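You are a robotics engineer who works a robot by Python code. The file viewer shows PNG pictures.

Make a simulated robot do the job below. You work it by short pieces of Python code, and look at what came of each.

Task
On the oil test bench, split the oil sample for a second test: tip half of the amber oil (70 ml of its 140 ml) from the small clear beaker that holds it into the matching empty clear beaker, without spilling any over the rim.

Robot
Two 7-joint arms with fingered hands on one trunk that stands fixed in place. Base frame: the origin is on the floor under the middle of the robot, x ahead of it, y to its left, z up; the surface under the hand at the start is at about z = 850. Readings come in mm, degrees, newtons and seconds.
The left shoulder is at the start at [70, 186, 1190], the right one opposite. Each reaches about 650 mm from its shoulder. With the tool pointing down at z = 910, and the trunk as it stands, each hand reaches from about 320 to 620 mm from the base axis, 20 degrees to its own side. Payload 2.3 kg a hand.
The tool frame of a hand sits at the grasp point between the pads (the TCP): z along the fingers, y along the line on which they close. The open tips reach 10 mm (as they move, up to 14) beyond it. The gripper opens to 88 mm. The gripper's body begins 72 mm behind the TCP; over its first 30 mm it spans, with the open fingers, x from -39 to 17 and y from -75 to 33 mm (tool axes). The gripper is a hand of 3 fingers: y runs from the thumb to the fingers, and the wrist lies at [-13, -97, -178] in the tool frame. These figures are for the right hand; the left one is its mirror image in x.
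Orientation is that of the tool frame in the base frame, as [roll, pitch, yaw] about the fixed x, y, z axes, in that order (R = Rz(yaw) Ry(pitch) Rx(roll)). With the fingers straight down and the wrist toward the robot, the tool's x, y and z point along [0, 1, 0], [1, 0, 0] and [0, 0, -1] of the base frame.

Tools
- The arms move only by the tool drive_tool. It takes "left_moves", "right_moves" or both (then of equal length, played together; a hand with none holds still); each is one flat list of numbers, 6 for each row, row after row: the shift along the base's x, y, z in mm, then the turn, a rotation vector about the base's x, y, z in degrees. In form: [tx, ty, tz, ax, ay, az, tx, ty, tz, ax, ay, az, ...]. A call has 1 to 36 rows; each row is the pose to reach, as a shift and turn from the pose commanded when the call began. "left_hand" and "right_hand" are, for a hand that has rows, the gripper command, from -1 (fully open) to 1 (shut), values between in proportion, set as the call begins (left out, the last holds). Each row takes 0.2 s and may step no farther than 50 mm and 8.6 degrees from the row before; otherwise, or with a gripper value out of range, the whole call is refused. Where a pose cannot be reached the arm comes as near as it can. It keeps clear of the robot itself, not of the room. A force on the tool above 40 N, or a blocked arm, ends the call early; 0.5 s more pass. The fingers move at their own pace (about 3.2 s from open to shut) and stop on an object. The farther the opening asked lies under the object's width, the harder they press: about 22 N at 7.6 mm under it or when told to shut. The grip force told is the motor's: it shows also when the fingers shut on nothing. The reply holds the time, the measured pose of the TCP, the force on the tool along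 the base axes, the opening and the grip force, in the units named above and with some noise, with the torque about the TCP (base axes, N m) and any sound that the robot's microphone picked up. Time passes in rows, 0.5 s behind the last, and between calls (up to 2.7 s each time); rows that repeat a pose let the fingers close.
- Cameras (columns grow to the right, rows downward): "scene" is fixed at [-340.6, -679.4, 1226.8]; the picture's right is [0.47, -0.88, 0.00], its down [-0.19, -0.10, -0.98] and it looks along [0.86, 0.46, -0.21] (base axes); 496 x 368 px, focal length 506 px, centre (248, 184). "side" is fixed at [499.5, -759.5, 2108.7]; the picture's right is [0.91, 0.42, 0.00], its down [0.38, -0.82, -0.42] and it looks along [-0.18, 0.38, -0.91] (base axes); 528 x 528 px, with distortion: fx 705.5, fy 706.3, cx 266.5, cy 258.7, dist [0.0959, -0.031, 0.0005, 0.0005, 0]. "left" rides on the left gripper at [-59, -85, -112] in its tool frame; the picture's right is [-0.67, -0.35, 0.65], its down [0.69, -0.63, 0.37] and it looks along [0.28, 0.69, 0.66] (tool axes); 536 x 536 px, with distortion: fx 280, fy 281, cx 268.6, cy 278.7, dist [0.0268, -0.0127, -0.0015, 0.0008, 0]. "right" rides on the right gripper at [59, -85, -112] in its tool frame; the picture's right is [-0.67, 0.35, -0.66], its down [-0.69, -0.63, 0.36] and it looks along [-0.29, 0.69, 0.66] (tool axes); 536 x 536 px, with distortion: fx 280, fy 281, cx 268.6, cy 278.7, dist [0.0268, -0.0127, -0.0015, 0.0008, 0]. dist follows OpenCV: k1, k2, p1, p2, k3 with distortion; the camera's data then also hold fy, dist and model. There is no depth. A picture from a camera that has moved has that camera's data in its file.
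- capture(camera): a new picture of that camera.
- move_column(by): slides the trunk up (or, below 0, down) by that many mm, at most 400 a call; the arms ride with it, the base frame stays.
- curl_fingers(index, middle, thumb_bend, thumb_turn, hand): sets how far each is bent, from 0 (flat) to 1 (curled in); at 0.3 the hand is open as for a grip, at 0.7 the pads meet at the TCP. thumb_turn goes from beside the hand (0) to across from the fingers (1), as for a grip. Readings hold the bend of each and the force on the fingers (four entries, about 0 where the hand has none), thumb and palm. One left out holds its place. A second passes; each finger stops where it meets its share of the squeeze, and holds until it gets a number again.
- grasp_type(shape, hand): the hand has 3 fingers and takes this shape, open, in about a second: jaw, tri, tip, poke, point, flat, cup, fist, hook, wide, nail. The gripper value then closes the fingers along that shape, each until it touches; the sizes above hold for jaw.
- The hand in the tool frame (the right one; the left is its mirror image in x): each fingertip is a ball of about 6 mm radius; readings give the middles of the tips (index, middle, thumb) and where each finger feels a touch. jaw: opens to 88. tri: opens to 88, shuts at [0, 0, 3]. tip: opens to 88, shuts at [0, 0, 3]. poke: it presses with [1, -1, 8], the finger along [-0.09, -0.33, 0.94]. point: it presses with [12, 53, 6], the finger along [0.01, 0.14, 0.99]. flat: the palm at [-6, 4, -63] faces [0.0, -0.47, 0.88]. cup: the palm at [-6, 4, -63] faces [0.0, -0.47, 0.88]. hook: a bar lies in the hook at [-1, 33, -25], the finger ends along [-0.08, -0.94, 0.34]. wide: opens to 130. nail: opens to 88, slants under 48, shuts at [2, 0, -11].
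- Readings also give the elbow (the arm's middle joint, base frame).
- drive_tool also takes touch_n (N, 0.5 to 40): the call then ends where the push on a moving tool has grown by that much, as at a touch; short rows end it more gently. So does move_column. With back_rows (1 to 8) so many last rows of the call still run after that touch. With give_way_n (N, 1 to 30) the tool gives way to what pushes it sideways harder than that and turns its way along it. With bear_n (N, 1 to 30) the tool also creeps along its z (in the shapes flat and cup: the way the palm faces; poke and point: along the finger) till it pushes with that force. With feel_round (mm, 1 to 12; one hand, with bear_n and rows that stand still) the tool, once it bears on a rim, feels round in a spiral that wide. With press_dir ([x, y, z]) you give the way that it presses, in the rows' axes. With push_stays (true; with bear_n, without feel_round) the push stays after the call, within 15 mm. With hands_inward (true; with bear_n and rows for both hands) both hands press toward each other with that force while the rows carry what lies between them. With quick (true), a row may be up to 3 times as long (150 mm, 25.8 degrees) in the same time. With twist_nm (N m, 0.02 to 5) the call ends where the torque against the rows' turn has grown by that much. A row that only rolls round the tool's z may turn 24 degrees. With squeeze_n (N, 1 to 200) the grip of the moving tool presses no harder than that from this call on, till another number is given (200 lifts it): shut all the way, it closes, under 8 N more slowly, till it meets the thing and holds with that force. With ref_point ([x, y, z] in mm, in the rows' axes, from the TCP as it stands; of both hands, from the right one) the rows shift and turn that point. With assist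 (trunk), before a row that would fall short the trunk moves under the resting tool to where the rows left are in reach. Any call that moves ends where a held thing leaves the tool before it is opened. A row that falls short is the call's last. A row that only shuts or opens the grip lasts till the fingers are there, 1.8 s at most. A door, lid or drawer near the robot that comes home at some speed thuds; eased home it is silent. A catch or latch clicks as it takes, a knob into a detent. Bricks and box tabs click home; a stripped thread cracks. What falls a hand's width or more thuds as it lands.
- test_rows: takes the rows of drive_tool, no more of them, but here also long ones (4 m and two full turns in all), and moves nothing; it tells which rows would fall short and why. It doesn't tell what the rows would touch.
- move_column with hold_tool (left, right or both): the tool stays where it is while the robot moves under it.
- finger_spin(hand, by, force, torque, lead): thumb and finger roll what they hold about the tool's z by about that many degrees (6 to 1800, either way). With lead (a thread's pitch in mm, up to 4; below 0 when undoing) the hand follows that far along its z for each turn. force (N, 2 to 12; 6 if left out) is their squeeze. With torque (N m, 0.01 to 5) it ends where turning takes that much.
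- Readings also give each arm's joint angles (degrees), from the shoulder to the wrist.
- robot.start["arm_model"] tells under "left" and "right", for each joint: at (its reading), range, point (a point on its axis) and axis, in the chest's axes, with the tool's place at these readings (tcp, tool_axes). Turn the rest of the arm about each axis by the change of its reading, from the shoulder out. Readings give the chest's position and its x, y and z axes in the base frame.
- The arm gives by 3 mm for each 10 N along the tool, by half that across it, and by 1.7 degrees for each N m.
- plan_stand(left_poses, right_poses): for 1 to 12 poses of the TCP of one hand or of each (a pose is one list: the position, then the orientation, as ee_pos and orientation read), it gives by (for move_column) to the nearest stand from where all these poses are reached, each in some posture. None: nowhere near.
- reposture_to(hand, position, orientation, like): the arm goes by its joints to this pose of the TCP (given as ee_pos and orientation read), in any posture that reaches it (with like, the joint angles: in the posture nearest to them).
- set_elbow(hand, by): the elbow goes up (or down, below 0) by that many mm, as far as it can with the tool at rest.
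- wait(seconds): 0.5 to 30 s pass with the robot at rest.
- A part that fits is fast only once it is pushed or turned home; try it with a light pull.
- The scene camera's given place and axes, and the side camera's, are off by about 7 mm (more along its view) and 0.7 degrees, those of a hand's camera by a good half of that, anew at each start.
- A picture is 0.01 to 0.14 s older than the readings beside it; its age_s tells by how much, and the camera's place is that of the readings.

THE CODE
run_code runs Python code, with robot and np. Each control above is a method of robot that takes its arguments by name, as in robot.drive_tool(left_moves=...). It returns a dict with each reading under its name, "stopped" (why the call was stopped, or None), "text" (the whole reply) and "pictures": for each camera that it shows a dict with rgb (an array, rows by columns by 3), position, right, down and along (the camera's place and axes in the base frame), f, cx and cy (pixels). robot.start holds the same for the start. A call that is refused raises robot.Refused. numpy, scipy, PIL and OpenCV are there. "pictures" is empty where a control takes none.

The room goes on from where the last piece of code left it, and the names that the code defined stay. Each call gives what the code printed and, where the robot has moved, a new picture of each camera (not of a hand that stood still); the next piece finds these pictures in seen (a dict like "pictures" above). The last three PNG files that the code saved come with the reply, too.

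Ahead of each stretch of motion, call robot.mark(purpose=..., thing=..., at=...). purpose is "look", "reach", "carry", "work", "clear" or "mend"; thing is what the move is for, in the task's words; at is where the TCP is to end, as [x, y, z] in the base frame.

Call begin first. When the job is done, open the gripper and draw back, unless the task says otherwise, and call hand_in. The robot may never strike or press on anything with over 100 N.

Request:
begin()

```text
The code runs in /workdir/runs/start0.
t: 0.0
left_ee_pos: [326.3, -47.2, 1192.2]
left_orientation: [179.9, -0.1, 89.9]
left_wrist_force: [-0.7, 0.4, -0.5]
left_ft_torque: [0.02, -0.02, 0.03]
left_grip_width: 87.4
left_gripper_force: 0.1
left_shape: jaw
left_bend: [0.3, 0.3, 0.3, 0.97]
left_finger forces: [0.0, 0.1, 0.0, 0.0, 0.1, 0.0]
left_fingertips: [[-5.3, 49.0, 2.6], [9.0, 49.5, 3.5], [0.0, -50.3, 1.6]]
left_joint angles: [146.4, 3.9, 82.9, 98.3, 108.4, 81.9, -88.0]
left_elbow: [200.9, 180.9, 1379.8]
right_ee_pos: [290.7, -368.6, 1249.1]
right_orientation: [-180.0, -0.2, 89.9]
right_wrist_force: [0.0, 0.2, 0.3]
right_ft_torque: [0.0, 0.02, 0.01]
right_grip_width: 87.7
right_gripper_force: 0.1
right_shape: jaw
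right_bend: [0.3, 0.3, 0.3, 0.97]
right_finger forces: [0.0, 0.1, 0.2, 0.1, 0.1, 0.1]
right_fingertips: [[5.2, 48.9, 2.2], [-9.1, 50.2, 2.4], [0.1, -50.5, 1.8]]
right_joint angles: [168.7, -7.5, -72.6, 96.0, -130.9, 77.9, 102.5]
right_elbow: [125.6, -178.8, 1413.7]
trunk travel left (down, up): [-748.0, 92.0]
chest position: [3.7, -2.5, 1189.6]
chest axes: [[1.0, 0.0, -0.0031], [0.0, 1.0, 0.002], [0.0031, -0.002, 1.0]]
at 0 s; pictures: scene, right, left, side
```

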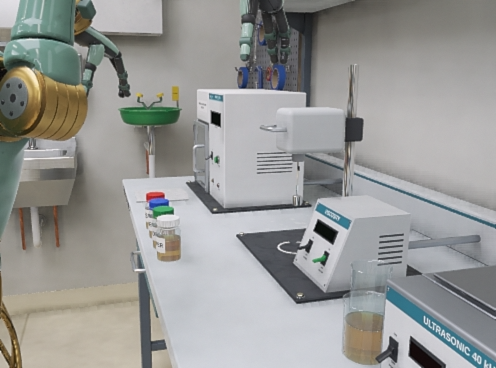

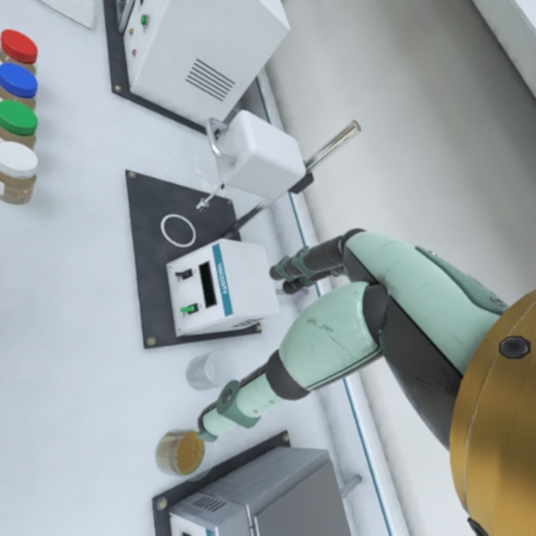

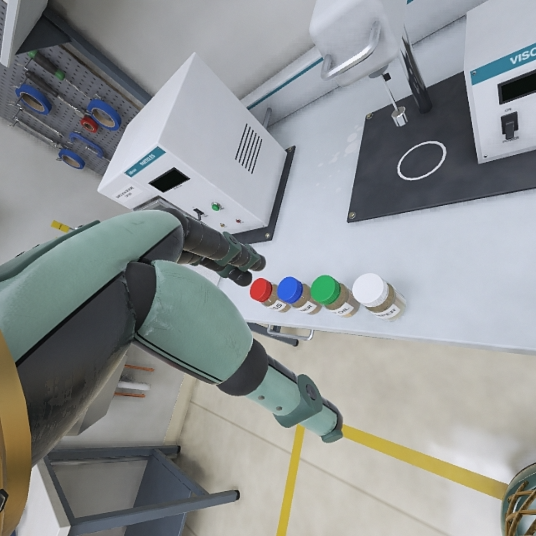

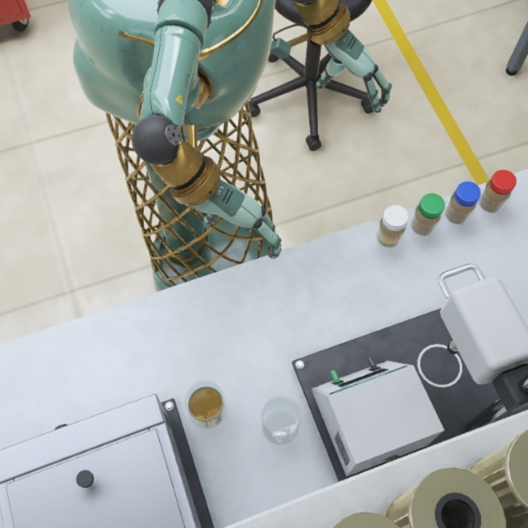

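```python
from PIL import Image
import cv2, json
S=robot.start
print({k:v for k,v in S.items() if k not in('pictures','text')})
for k,p in S['pictures'].items():
    print(k,{a:(b if a!='rgb' else b.shape) for a,b in p.items()})
def crop(p,box,s,name):
    im=Image.fromarray(p['rgb']).crop(box); im=im.resize((im.width*s,im.height*s),Image.BICUBIC); im.save(name)
P0=S['pictures']
crop(P0['scene'],(310,240,430,368),7,'a.png')
crop(P0['side'],(160,360,330,470),6,'b.png')
crop(P0['right'],(130,320,290,500),5,'c.png')
```

```text
{'stopped': None, 't': 0.0, 'left_ee_pos': [326.3, -47.2, 1192.2], 'left_orientation': [179.9, -0.1, 89.9], 'left_wrist_force': [-0.7, 0.4, -0.5], 'left_ft_torque': [0.02, -0.02, 0.03], 'left_grip_width': 87.4, 'left_gripper_force': 0.1, 'left_shape': 'jaw', 'left_bend': [0.3, 0.3, 0.3, 0.97], 'left_finger forces': [0.0, 0.1, 0.0, 0.0, 0.1, 0.0], 'left_fingertips': [[-5.3, 49.0, 2.6], [9.0, 49.5, 3.5], [0.0, -50.3, 1.6]], 'left_joint angles': [146.4, 3.9, 82.9, 98.3, 108.4, 81.9, -88.0], 'left_elbow': [200.9, 180.9, 1379.8], 'right_ee_pos': [290.7, -368.6, 1249.1], 'right_orientation': [-180.0, -0.2, 89.9], 'right_wrist_force': [0.0, 0.2, 0.3], 'right_ft_torque': [0.0, 0.02, 0.01], 'right_grip_width': 87.7, 'right_gripper_force': 0.1, 'right_shape': 'jaw', 'right_bend': [0.3, 0.3, 0.3, 0.97], 'right_finger forces': [0.0, 0.1, 0.2, 0.1, 0.1, 0.1], 'right_fingertips': [[5.2, 48.9, 2.2], [-9.1, 50.2, 2.4], [0.1, -50.5, 1.8]], 'right_joint angles': [168.7, -7.5, -72.6, 96.0, -130.9, 77.9, 102.5], 'right_elbow': [125.6, -178.8, 1413.7], 'trunk travel left (down, up)': [-748.0, 92.0], 'chest position': [3.7, -2.5, 1189.6], 'chest axes': [[1.0, 0.0, -0.0031], [0.0, 1.0, 0.002], [0.0031, -0.002, 1.0]], 'arm_model': {'left': {'at': [146.41, 3.9, 82.95, 98.35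, 108.39, 81.88, -88.03], 'range': [[-66.0, 170.0], [-23.0, 147.0], [-147.0, 147.0], [2.0, 144.0], [-164.0, 164.0], [-115.0, 115.0], [-172.0, 172.0]], 'point': [[66.4, 134.6, -0.4], [66.4, 188.3, -0.5], [104.1, 193.1, 56.7], [195.3, 181.5, 189.8], [212.2, 112.9, 200.0], [220.6, -29.3, 181.3], [253.9, -29.4, 137.6]], 'axis': [[0.0, -1.0, 0.002], [-0.8347, 0.0011, 0.5507], [-0.5494, -0.0696, -0.8327], [0.8238, 0.1214, -0.5537], [-0.0584, 0.9898, 0.1301], [0.7949, -0.0327, 0.6058], [-0.6061, 0.0023, 0.7954]], 'slides': [False, False, False, False, False, False, False], 'tcp': [318.4, -42.5, 4.0], 'tool_axes': [[0.0001, 1.0, -0.0029], [1.0, 0.0, 0.0054], [0.0054, -0.0029, -1.0]]}, 'right': {'at': [168.75, -7.54, -72.61, 96.01, -130.89, 77.92, 102.54], 'range': [[-66.0, 170.0], [-23.0, 147.0], [-147.0, 147.0], [2.0, 144.0], [-164.0, 164.0], [-115.0, 115.0], [-172.0, 172.0]], 'point': [[66.4, -129.8, 0.2], [66.4, -183.5, 0.3], [79.4, -174.4, 67.1], [117.3, -174.9, 224.4], [142.4, -238.6, 244.4], [184.8, -375.7, 239.4], [218.2, -375.9, 195.7]], 'axis': [[0.0, -1.0, 0.002], [0.9814, -0.0004, -0.1922], [0.1905, 0.1331, 0.9726], [0.929, 0.2959, -0.2224], [0.2957, -0.9547, -0.035], [0.7765, 0.2188, 0.5909], [0.606, -0.0023, -0.7955]], 'slides': [False, False, False, False, False, False, False], 'tcp': [282.6, -363.6, 62.1], 'tool_axes': [[0.0, 1.0, -0.0029], [1.0, 0.0001, 0.0053], [0.0053, -0.0029, -1.0]]}}}
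scene {'position': array([-340.6, -679.4, 1226.8]), 'right': array([ 0.4717, -0.8818,  0.    ]), 'down': array([-0.1862, -0.0996, -0.9774]), 'along': array([ 0.8619,  0.461 , -0.2112]), 'f': 505.5, 'cx': 248.0, 'cy': 184.0, 'age_s': 0.088, 'rgb': (368, 496, 3)}
right {'position': array([ 205.1, -310.8, 1361.4]), 'right': array([ 0.3498, -0.6704,  0.6544]), 'down': array([-0.6295, -0.6856, -0.3658]), 'along': array([ 0.6939, -0.284 , -0.6617]), 'f': 280.0, 'cx': 268.6, 'cy': 278.7, 'fy': 281.0, 'dist': array([ 0.0268, -0.0127, -0.0015,  0.0008,  0.    ]), 'model': 'radial', 'age_s': 0.048, 'rgb': (536, 536, 3)}
left {'position': array([ 241.2, -106.4, 1304.6]), 'right': array([-0.3497, -0.6694, -0.6554]), 'down': array([-0.6297,  0.6859, -0.3645]), 'along': array([ 0.6936,  0.2853, -0.6614]), 'f': 280.0, 'cx': 268.6, 'cy': 278.7, 'fy': 281.0, 'dist': array([ 0.0268, -0.0127, -0.0015,  0.0008,  0.    ]), 'model': 'radial', 'age_s': 0.054, 'rgb': (536, 536, 3)}
side {'position': array([ 499.5, -759.5, 2108.7]), 'right': array([0.9083, 0.4183, 0.    ]), 'down': array([ 0.379 , -0.8229, -0.4234]), 'along': array([-0.1771,  0.3845, -0.906 ]), 'f': 705.5, 'cx': 266.5, 'cy': 258.7, 'fy': 706.3, 'dist': array([ 0.0959, -0.031 ,  0.0005,  0.0005,  0.    ]), 'model': 'radial', 'age_s': 0.099, 'rgb': (528, 528, 3)}
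at 0 s; pictures: a.png, b.png, c.png
```

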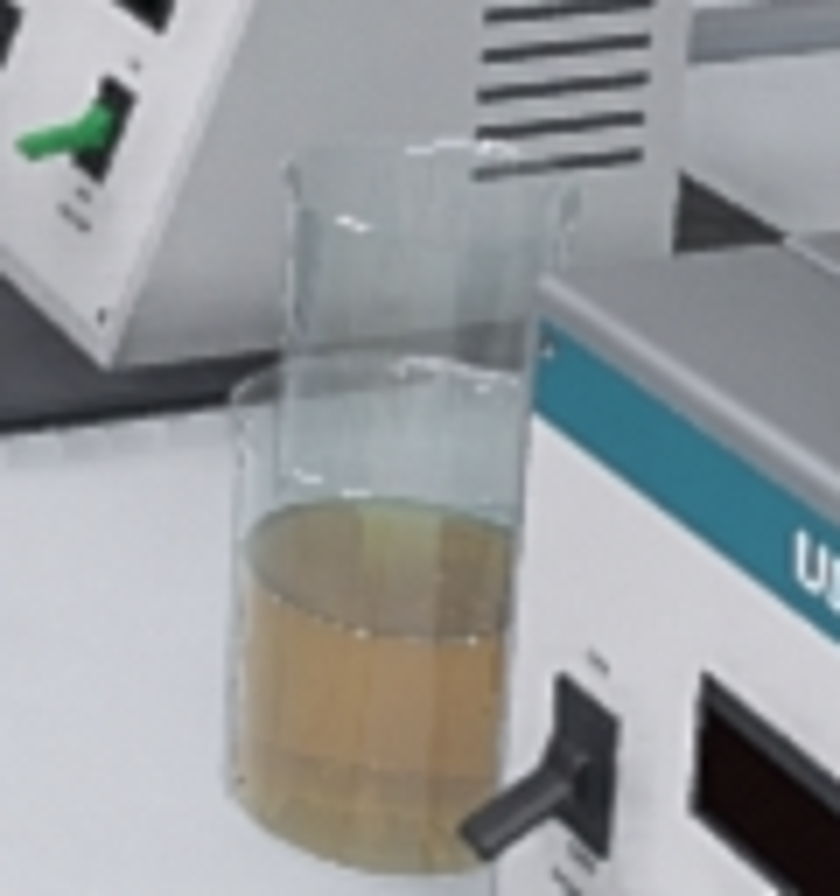

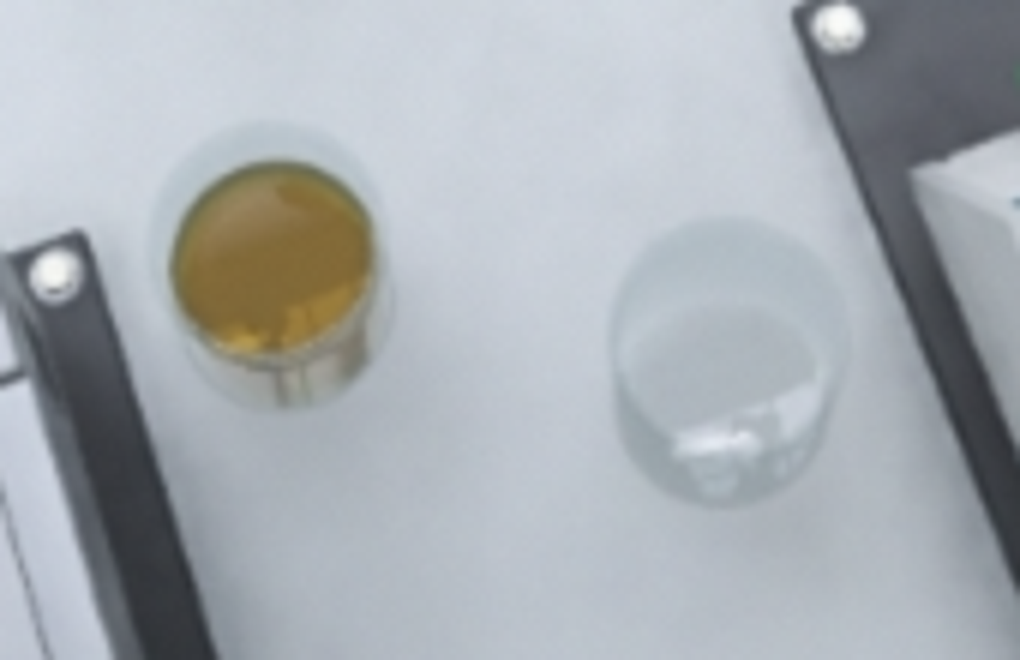

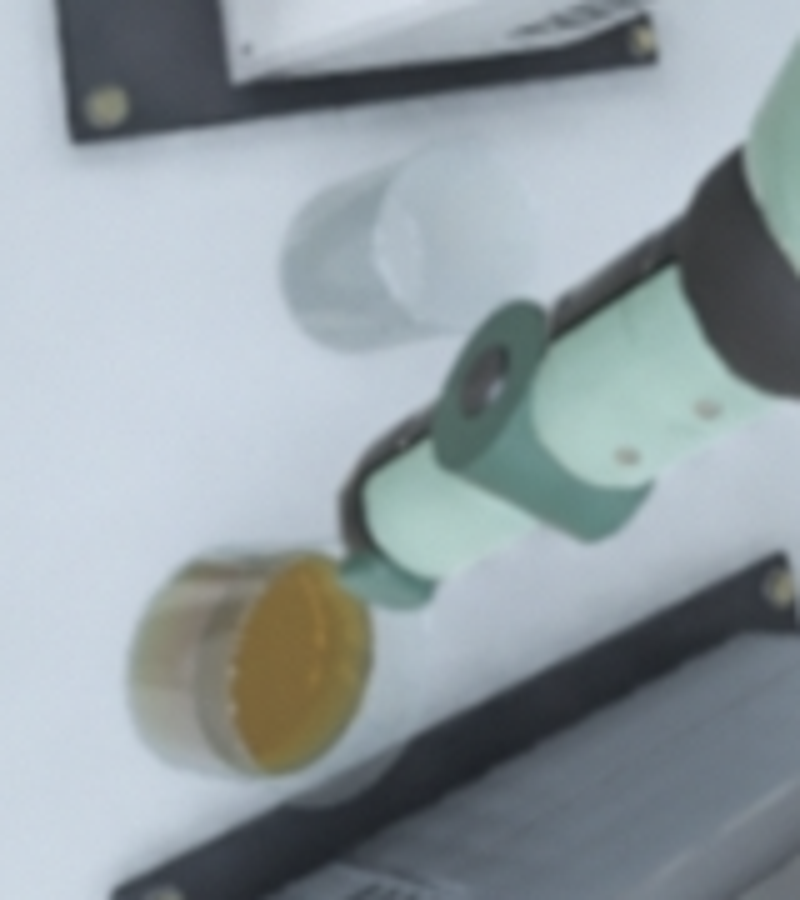

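```python
from scipy.spatial.transform import Rotation as Rot
from scipy.optimize import least_squares
from PIL import ImageDraw
def avg(cam,n=8):
    ps=[robot.capture(camera=cam)['pictures'][cam] for _ in range(n)]
    p=dict(ps[-1]); p['rgb']=np.mean([q['rgb'].astype(float) for q in ps],0).round().astype(np.uint8)
    for k in('position','right','down','along'): p[k]=np.mean([q[k] for q in ps],0)
    return p
def camR(p):
    M=np.array([p['right'],p['down'],p['along']]); u,s,v=np.linalg.svd(M); return u@v
def KD(p):
    return np.array([[p['f'],0,p['cx']],[0,p.get('fy',p['f']),p['cy']],[0,0,1.]]),np.array(p.get('dist',np.zeros(5)),float)
def proj(p,X):
    X=np.atleast_2d(np.array(X,float)); K,D=KD(p)
    Y=(X-p['position'])@camR(p).T
    return cv2.projectPoints(Y,np.zeros(3),np.zeros(3),K,D)[0][:,0]
def ray(p,uv):
    K,D=KD(p); n=cv2.undistortPoints(np.array([[uv]],float),K,D)[0,0]
    d=camR(p).T@np.array([n[0],n[1],1]); return d/np.linalg.norm(d)
def onz(p,uv,z):
    d=ray(p,uv); return p['position']+d*(z-p['position'][2])/d[2]
def tri(obs):
    A=np.zeros((3,3));b=np.zeros(3)
    for p,uv in obs:
        d=ray(p,uv);M=np.eye(3)-np.outer(d,d);A+=M;b+=M@p['position']
    X=np.linalg.solve(A,b)
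    return X,[np.round(proj(p,X)[0]-uv,1) for p,uv in obs]
A0={c:avg(c,6) for c in('scene','side','right','left')}
for c in A0: print(c,A0[c]['position'])
crop(A0['scene'],(100,60,496,368),3,'a.png')
crop(A0['side'],(0,150,528,528),3,'b.png')
crop(A0['right'],(0,0,400,536),3,'c.png')
```

```text
scene [-340.6 -679.4 1226.8]
side [ 499.5 -759.5 2108.7]
right [ 205.1 -310.8 1361.4]
left [ 241.2 -106.4 1304.6]
at 0 s; pictures: a.png, b.png, c.png
```

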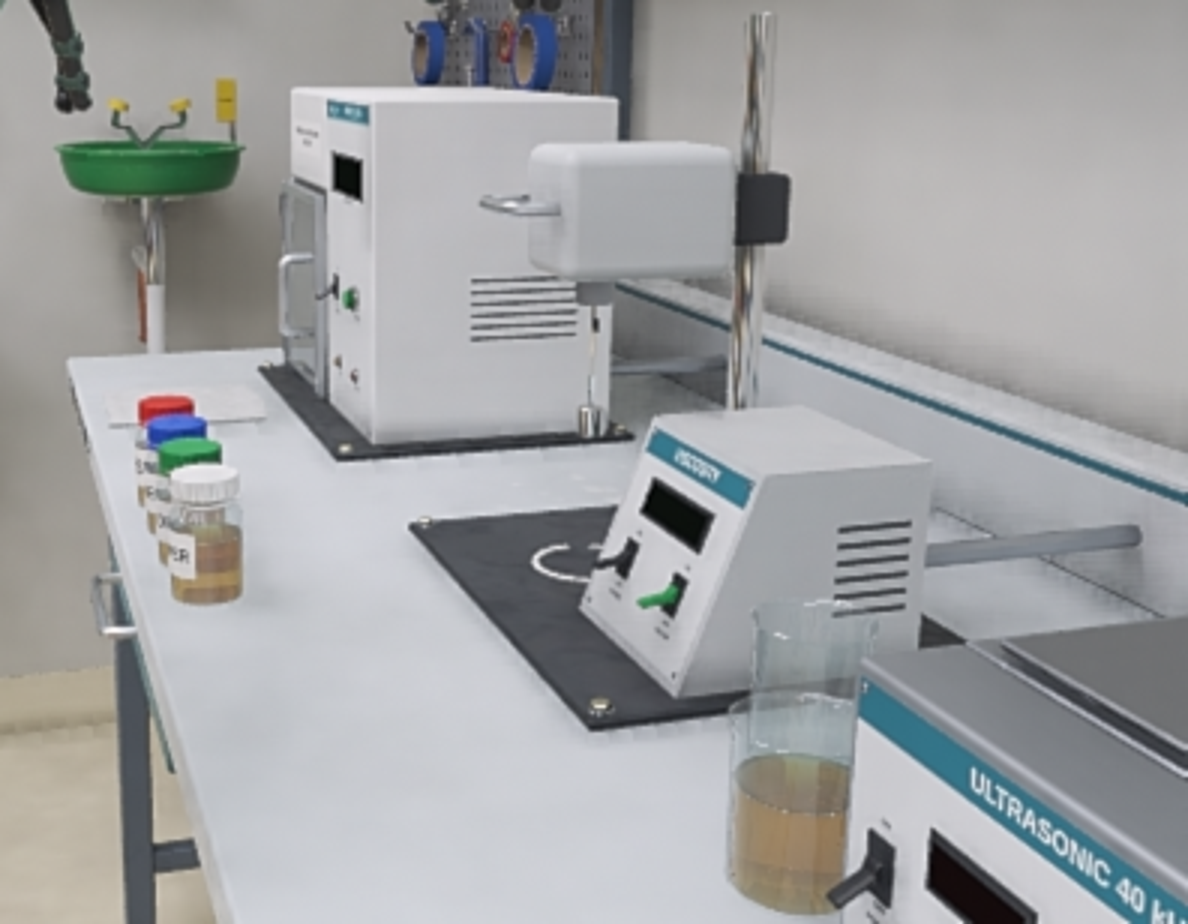

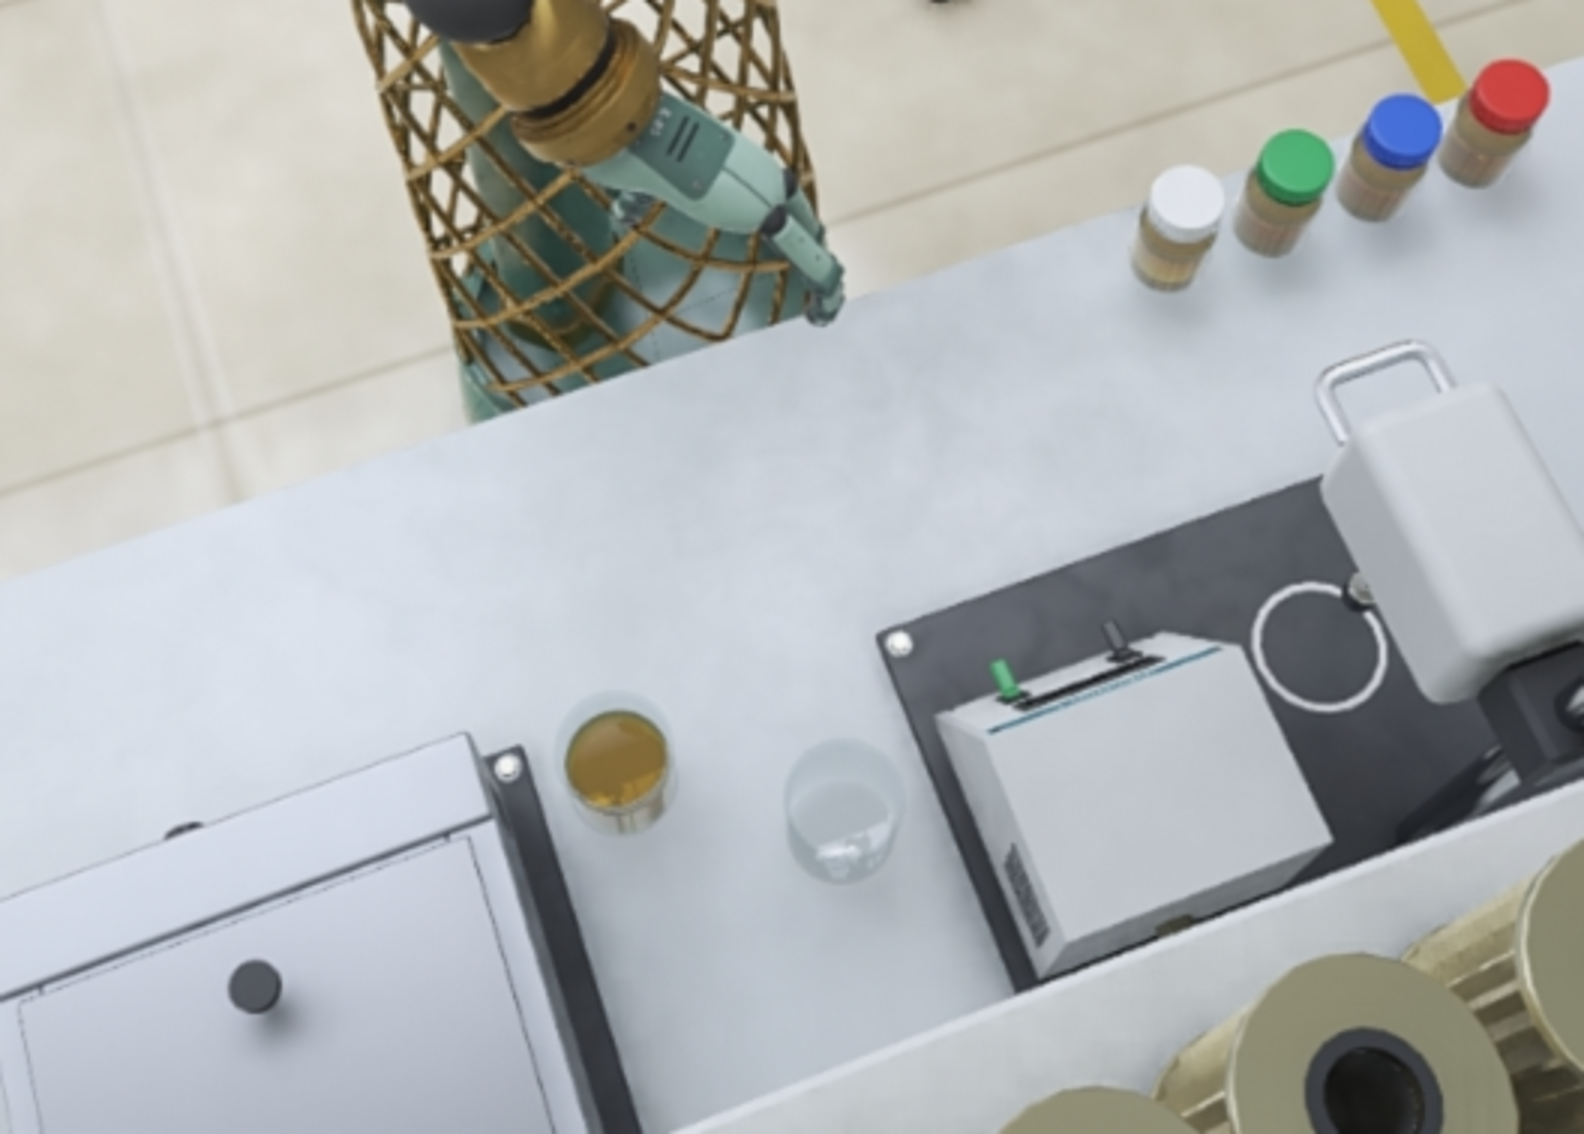

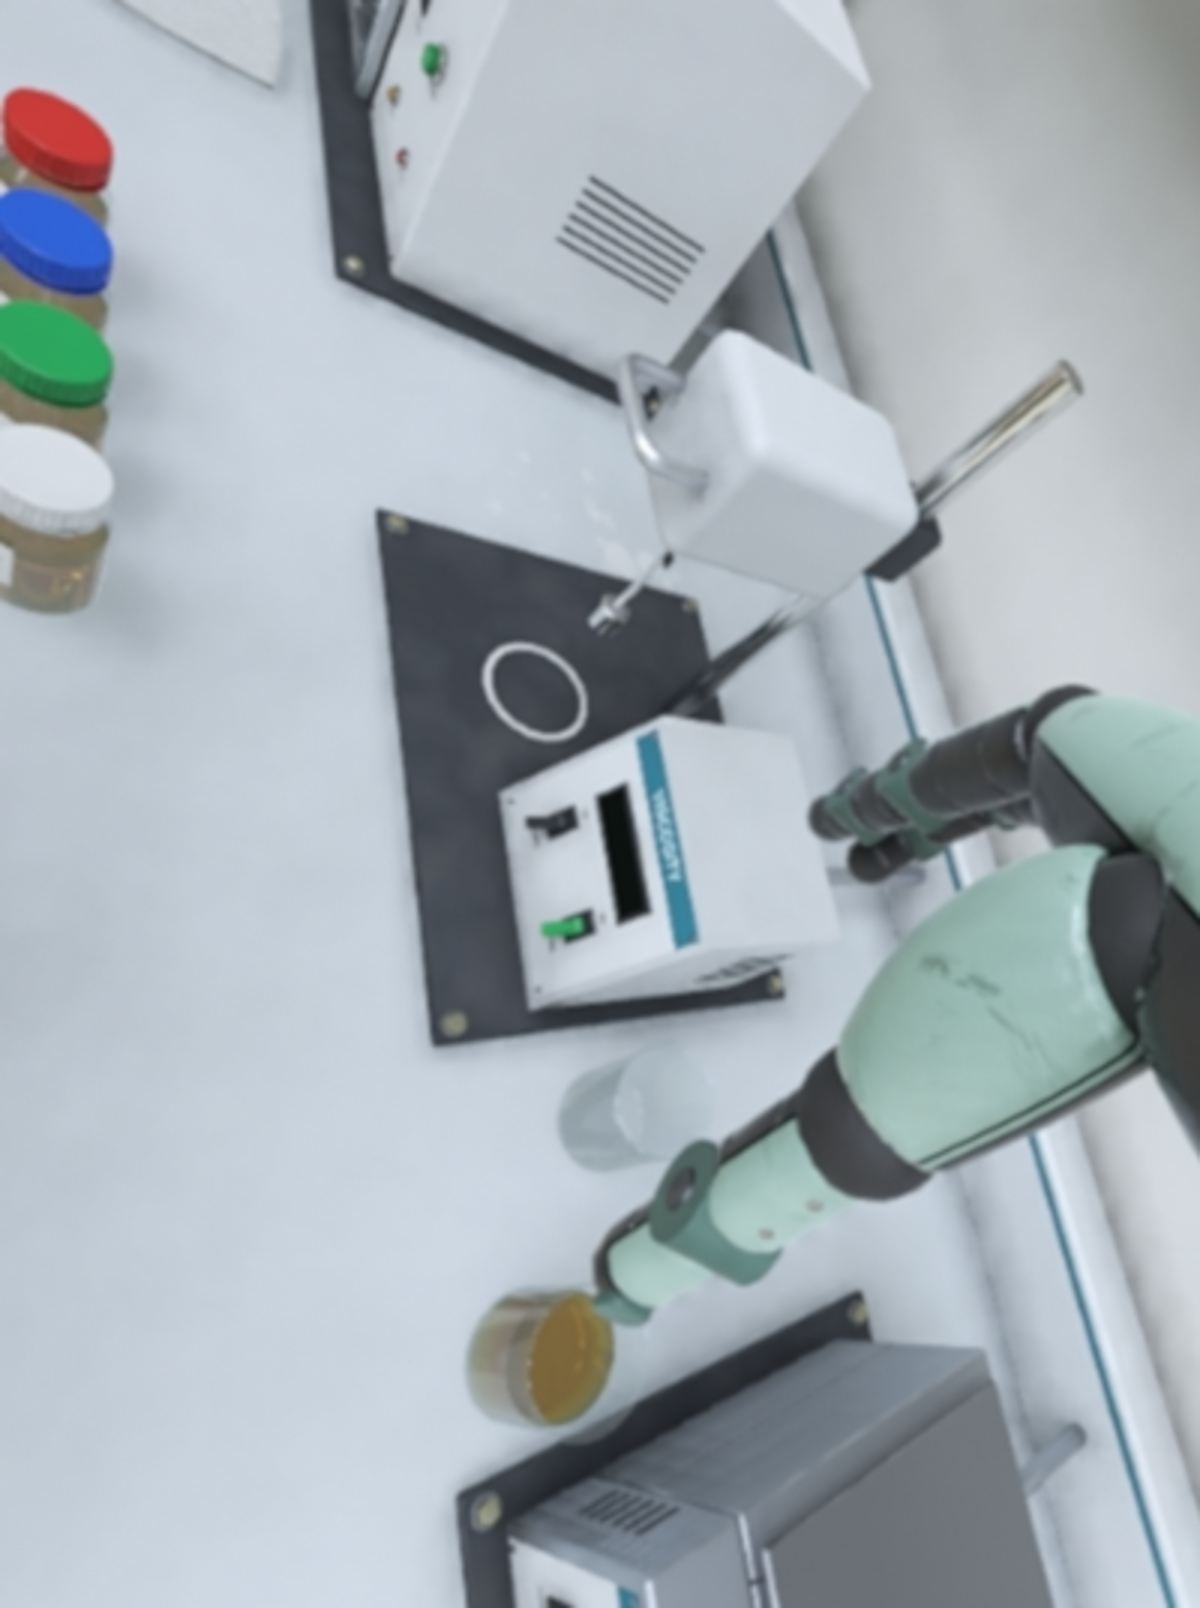

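```python
crop(A0['left'],(136,0,536,460),3,'a.png')
def Rof(o): return Rot.from_euler('xyz',o,degrees=True).as_matrix()
tips={}
for h in('left','right'):
    R=Rof(S[h+'_orientation']); tips[h]=np.array(S[h+'_ee_pos'])+np.array(S[h+'_fingertips'])@R.T
def show(p,box,s,name,pts=(),lines=(),gain=None):
    a=p['rgb']
    im=Image.fromarray(a).crop(box); im=im.resize((im.width*s,im.height*s),Image.BICUBIC)
    if gain:
        b=np.array(im).astype(float); b=(b-gain[0])/(gain[1]-gain[0])*255; im=Image.fromarray(b.clip(0,255).astype(np.uint8))
    d=ImageDraw.Draw(im)
    f=lambda X:(proj(p,X)-box[:2])*s
    if len(pts):
        for u,v in f(pts): d.ellipse((u-2,v-2,u+2,v+2),fill='red')
    for L in lines:
        for u,v in f(L): d.ellipse((u-.8,v-.8,u+.8,v+.8),fill='red')
    if name: im.save(name)
    return im
T=np.vstack([tips['left'],tips['right']])
show(A0['scene'],(60,0,320,120),5,'b.png',T)
show(A0['side'],(180,40,420,280),5,'c.png',T)
print(proj(A0['left'],tips['left']),proj(A0['right'],tips['right'])*3)
```

```text
[[257.06697109 270.10718498]
 [243.79787053 284.86763707]
 [324.06196361 424.93739804]] [[ 839.76681192  805.5135344 ]
 [ 882.69768429  846.86819245]
 [ 633.27871339 1266.83776701]]
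at 0 s; pictures: a.png, b.png, c.png
```

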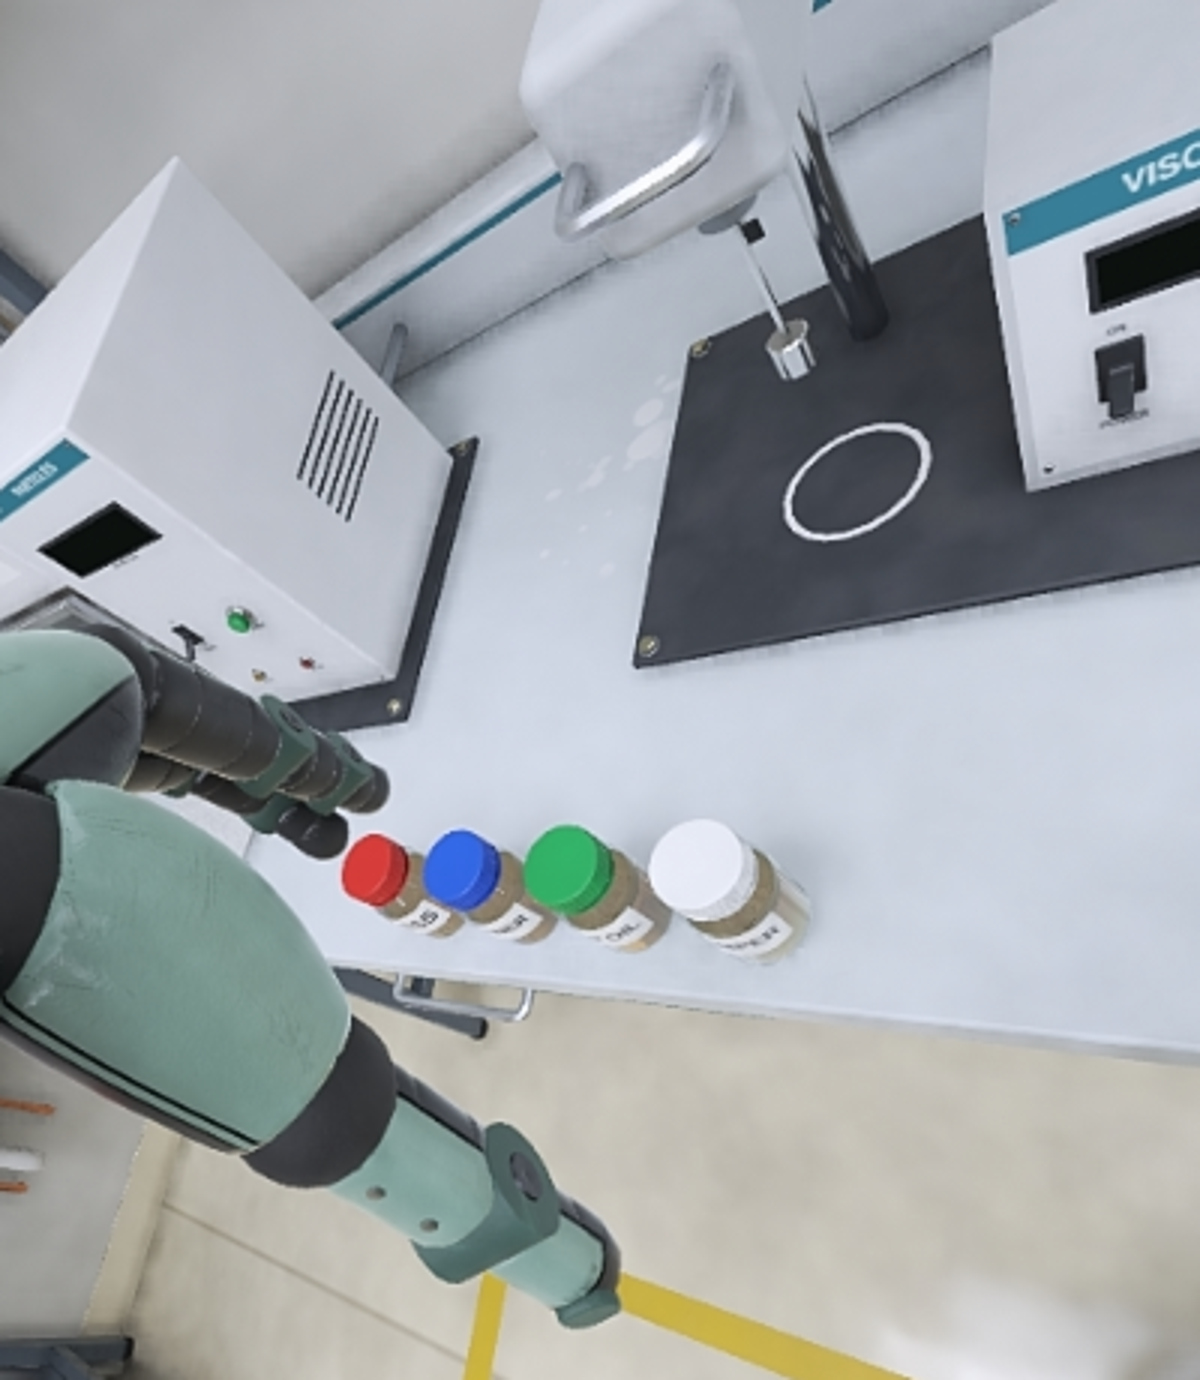

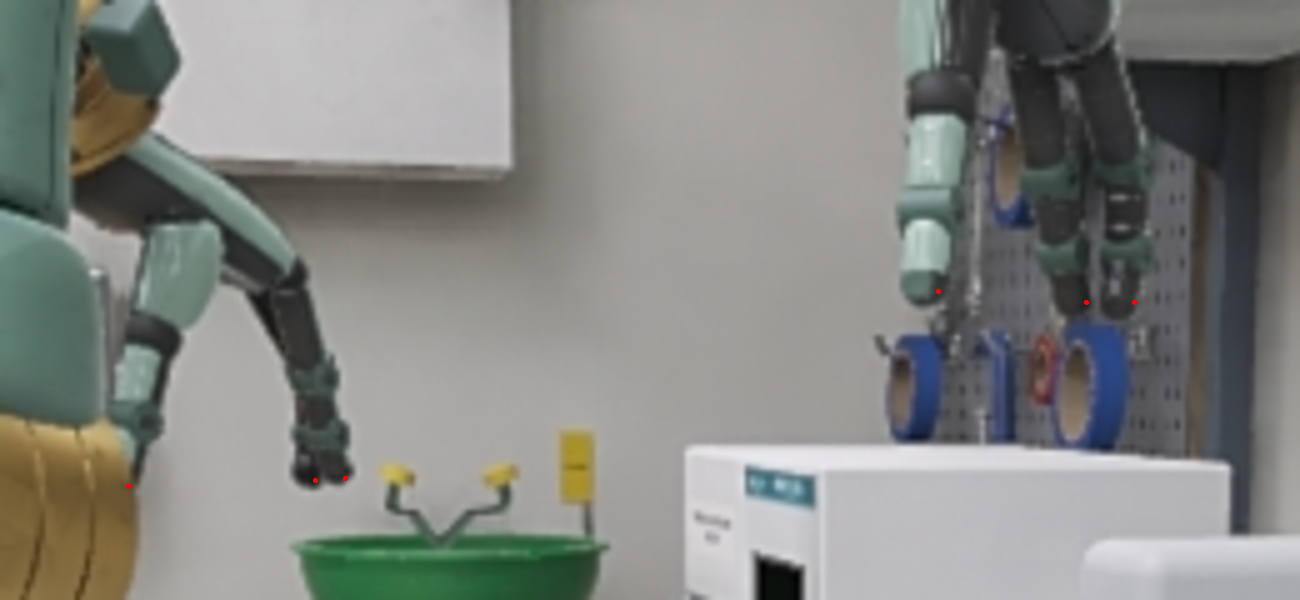

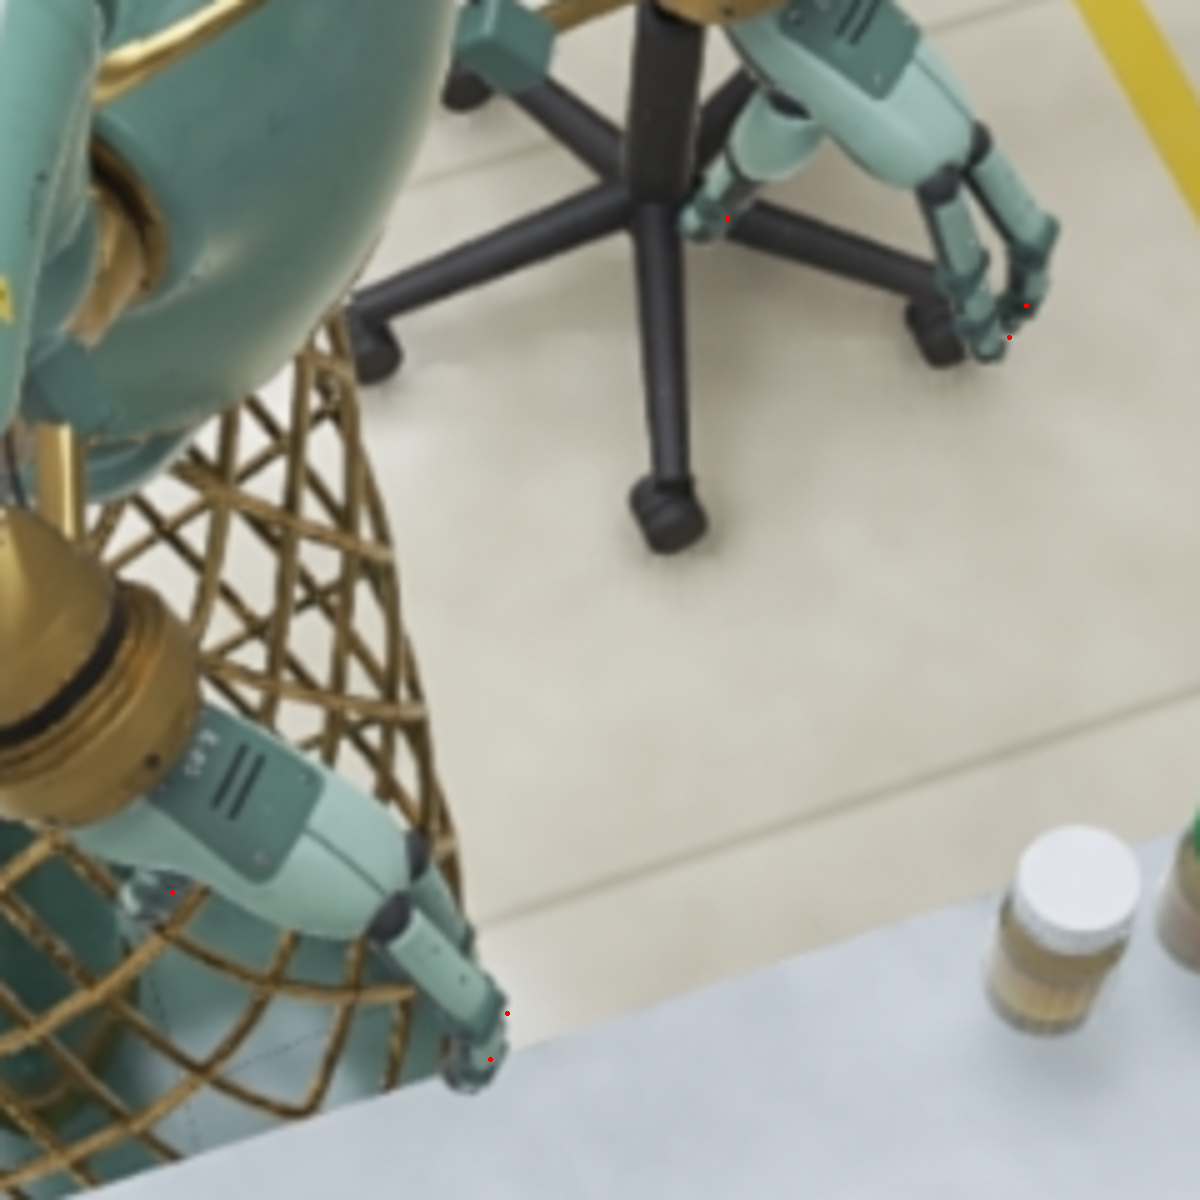

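```python
def cv(d,o,s): return {k:np.array(v)/s+o for k,v in d.items()}
OB={'scene':cv(dict(s1=(600,706),s2=(425,521),sp=(344,448),w=(204,472),g=(190,445),b=(177,421),r=(166,401),sw=(642,603),vbn=(932,461),vbf=(800,406),vff=(655,417),v0n=(678,697),v0f=(580,609),ut=(861,660),pb=(617,97),pf=(372,100),gb=(349,299),pole=(761,14)),(100,60),3),
'side':cv(dict(s1=(898,643),su=(507,766),w=(1187,196),g=(1297,159),b=(1403,124),r=(1511,89),ring=(1320,647),sw=(999,664),vbn=(1066,941),vbf=(1333,841),vff=(1236,645),v0n=(936,715),v0f=(1164,632),ut=(468,733)),(0,150),3),
'right':cv(dict(s1=(454,1023),s2=(396,522),s3=(690,605),su=(486,1510),sp=(352,264),ring=(535,692),r=(58,128),sw=(545,929),vbn=(835,940),vbf=(792,738),vff=(665,715),v0n=(531,1009),v0f=(500,793),pb=(870,85),gb=(431,59),pole=(1072,377)),(0,0),3),
'left':cv(dict(s2=(648,646),s3=(701,348),sp=(394,707),ring=(857,481),w=(696,865),g=(562,868),b=(456,868),r=(368,870),pb=(175,156),pf=(68,428),gb=(238,621),v0f=(1029,492),vff=(984,207),vbf=(991,38)),(136,0),3)}
KN={'scene':[(tips['right'][0],np.array((1118,301))/5+(60,0)),(tips['right'][1],np.array((1072,301))/5+(60,0)),(tips['right'][2],np.array((924,289))/5+(60,0)),(tips['left'][0],np.array((337,470))/5+(60,0)),(tips['left'][1],np.array((307,472))/5+(60,0))],
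'side':[(tips['right'][1],np.array((470,1072))/5+(180,40)),(tips['left'][0],np.array((989,345))/5+(180,40))],
'right':[(tips['right'][0],np.array((830,818))/3),(tips['right'][1],np.array((869,860))/3)],
'left':[(tips['left'][0],np.array((365,788))/3+(136,0)),(tips['left'][1],np.array((324,835))/3+(136,0))]}
cams=list(OB); names=sorted({k for c in OB for k in OB[c]})
def adj(p,x):
    q=dict(p); R=camR(p); q['position']=p['position']+R.T@x[:3]
    R2=Rot.from_rotvec(x[3:],degrees=True).as_matrix()@R
    q['right'],q['down'],q['along']=R2; return q
X0=[tri([(A0[c],OB[c][n]) for c in cams if n in OB[c]])[0] for n in names]
def res(x):
    r=[];X=dict(zip(names,x[24:].reshape(-1,3)))
    for i,c in enumerate(cams):
        d=x[6*i:6*i+6];q=adj(A0[c],d);k=1 if i<2 else .55
        r+=list(d[:3]/(np.array([4,4,7])*k))+list(d[3:]/(.45*k))
        ns=list(OB[c]); r+=list(((proj(q,[X[n] for n in ns])-[OB[c][n] for n in ns])/.5).ravel())
        for P,uv in KN[c]: r+=list((proj(q,P)[0]-uv)/(1 if i<2 else 1.5))
    return np.array(r)
so=least_squares(res,np.r_[np.zeros(24),np.ravel(X0)],loss='soft_l1')
CAL={c:so.x[6*i:6*i+6] for i,c in enumerate(cams)}; PT=dict(zip(names,so.x[24:].reshape(-1,3)))
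np.set_printoptions(precision=2,suppress=True,linewidth=160)
print(CAL,np.sqrt(np.mean(so.fun**2)),np.abs(so.fun).max())
for n in names: print(n,PT[n])
C0={c:adj(A0[c],CAL[c]) for c in cams}
print('oil surf',tri([(C0['side'],np.array((273,258))/6+(160,360)),(C0['right'],np.array((302,662))/5+(130,320)),(C0['scene'],np.array((392,568))/7+(310,240))]))
for uv in [(0,343),(280,250),(528,169)]: print('edge',onz(C0['side'],uv,850))
show(C0['scene'],(320,245,420,368),9,'a.png',gain=(80,220))
show(C0['side'],(170,365,320,460),9,'b.png',gain=(140,230))
show(C0['right'],(140,330,260,490),7,'c.png',gain=(120,230))
```

```text
{'scene': array([ 3.27,  3.07, -5.52, -0.07, -0.11,  0.37]), 'side': array([ 1.54, -1.2 ,  5.38, -0.11, -0.29,  0.08]), 'right': array([ 1.61, -4.54, -7.35,  0.65, -0.11, -0.08]), 'left': array([-0.43,  2.77,  4.63,  0.42,  0.02,  0.15])} 1.2163162127569642 9.645108861935114
b [563.48  31.93 939.78]
g [511.51 -19.73 939.39]
gb [876.76  67.78 989.42]
pb [1005.51 -147.31 1179.23]
pf [ 830.05   14.17 1178.12]
pole [ 718.1  -368.22 1248.75]
r [617.39  85.45 938.7 ]
ring [ 634.48 -283.77  857.6 ]
s1 [ 403.86 -388.79  860.34]
s2 [ 655.1  -137.39  860.72]
s3 [ 832.86 -318.03  861.59]
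sp [813.73  35.07 860.48]
su [ 224.78 -553.54  859.86]
sw [ 465.39 -388.83  901.99]
ut [ 226.03 -567.94  990.52]
v0f [ 546.93 -314.98  857.  ]
v0n [ 441.61 -420.94  858.27]
vbf [ 659.87 -427.74  986.5 ]
vbn [ 552.86 -533.5   987.16]
vff [ 581.45 -350.17  987.24]
w [458.94 -72.64 939.9 ]
oil surf (array([ 288.6 , -532.68,  902.91]), [array([-0.2,  0.7]), array([-2.3,  0.1]), array([ 1.4, -1.4])])
edge [-112.94 -577.64  850.  ]
edge [ 275.59 -189.33  850.  ]
edge [663.57 194.34 850.  ]
at 0 s; pictures: a.png, b.png, c.png
```

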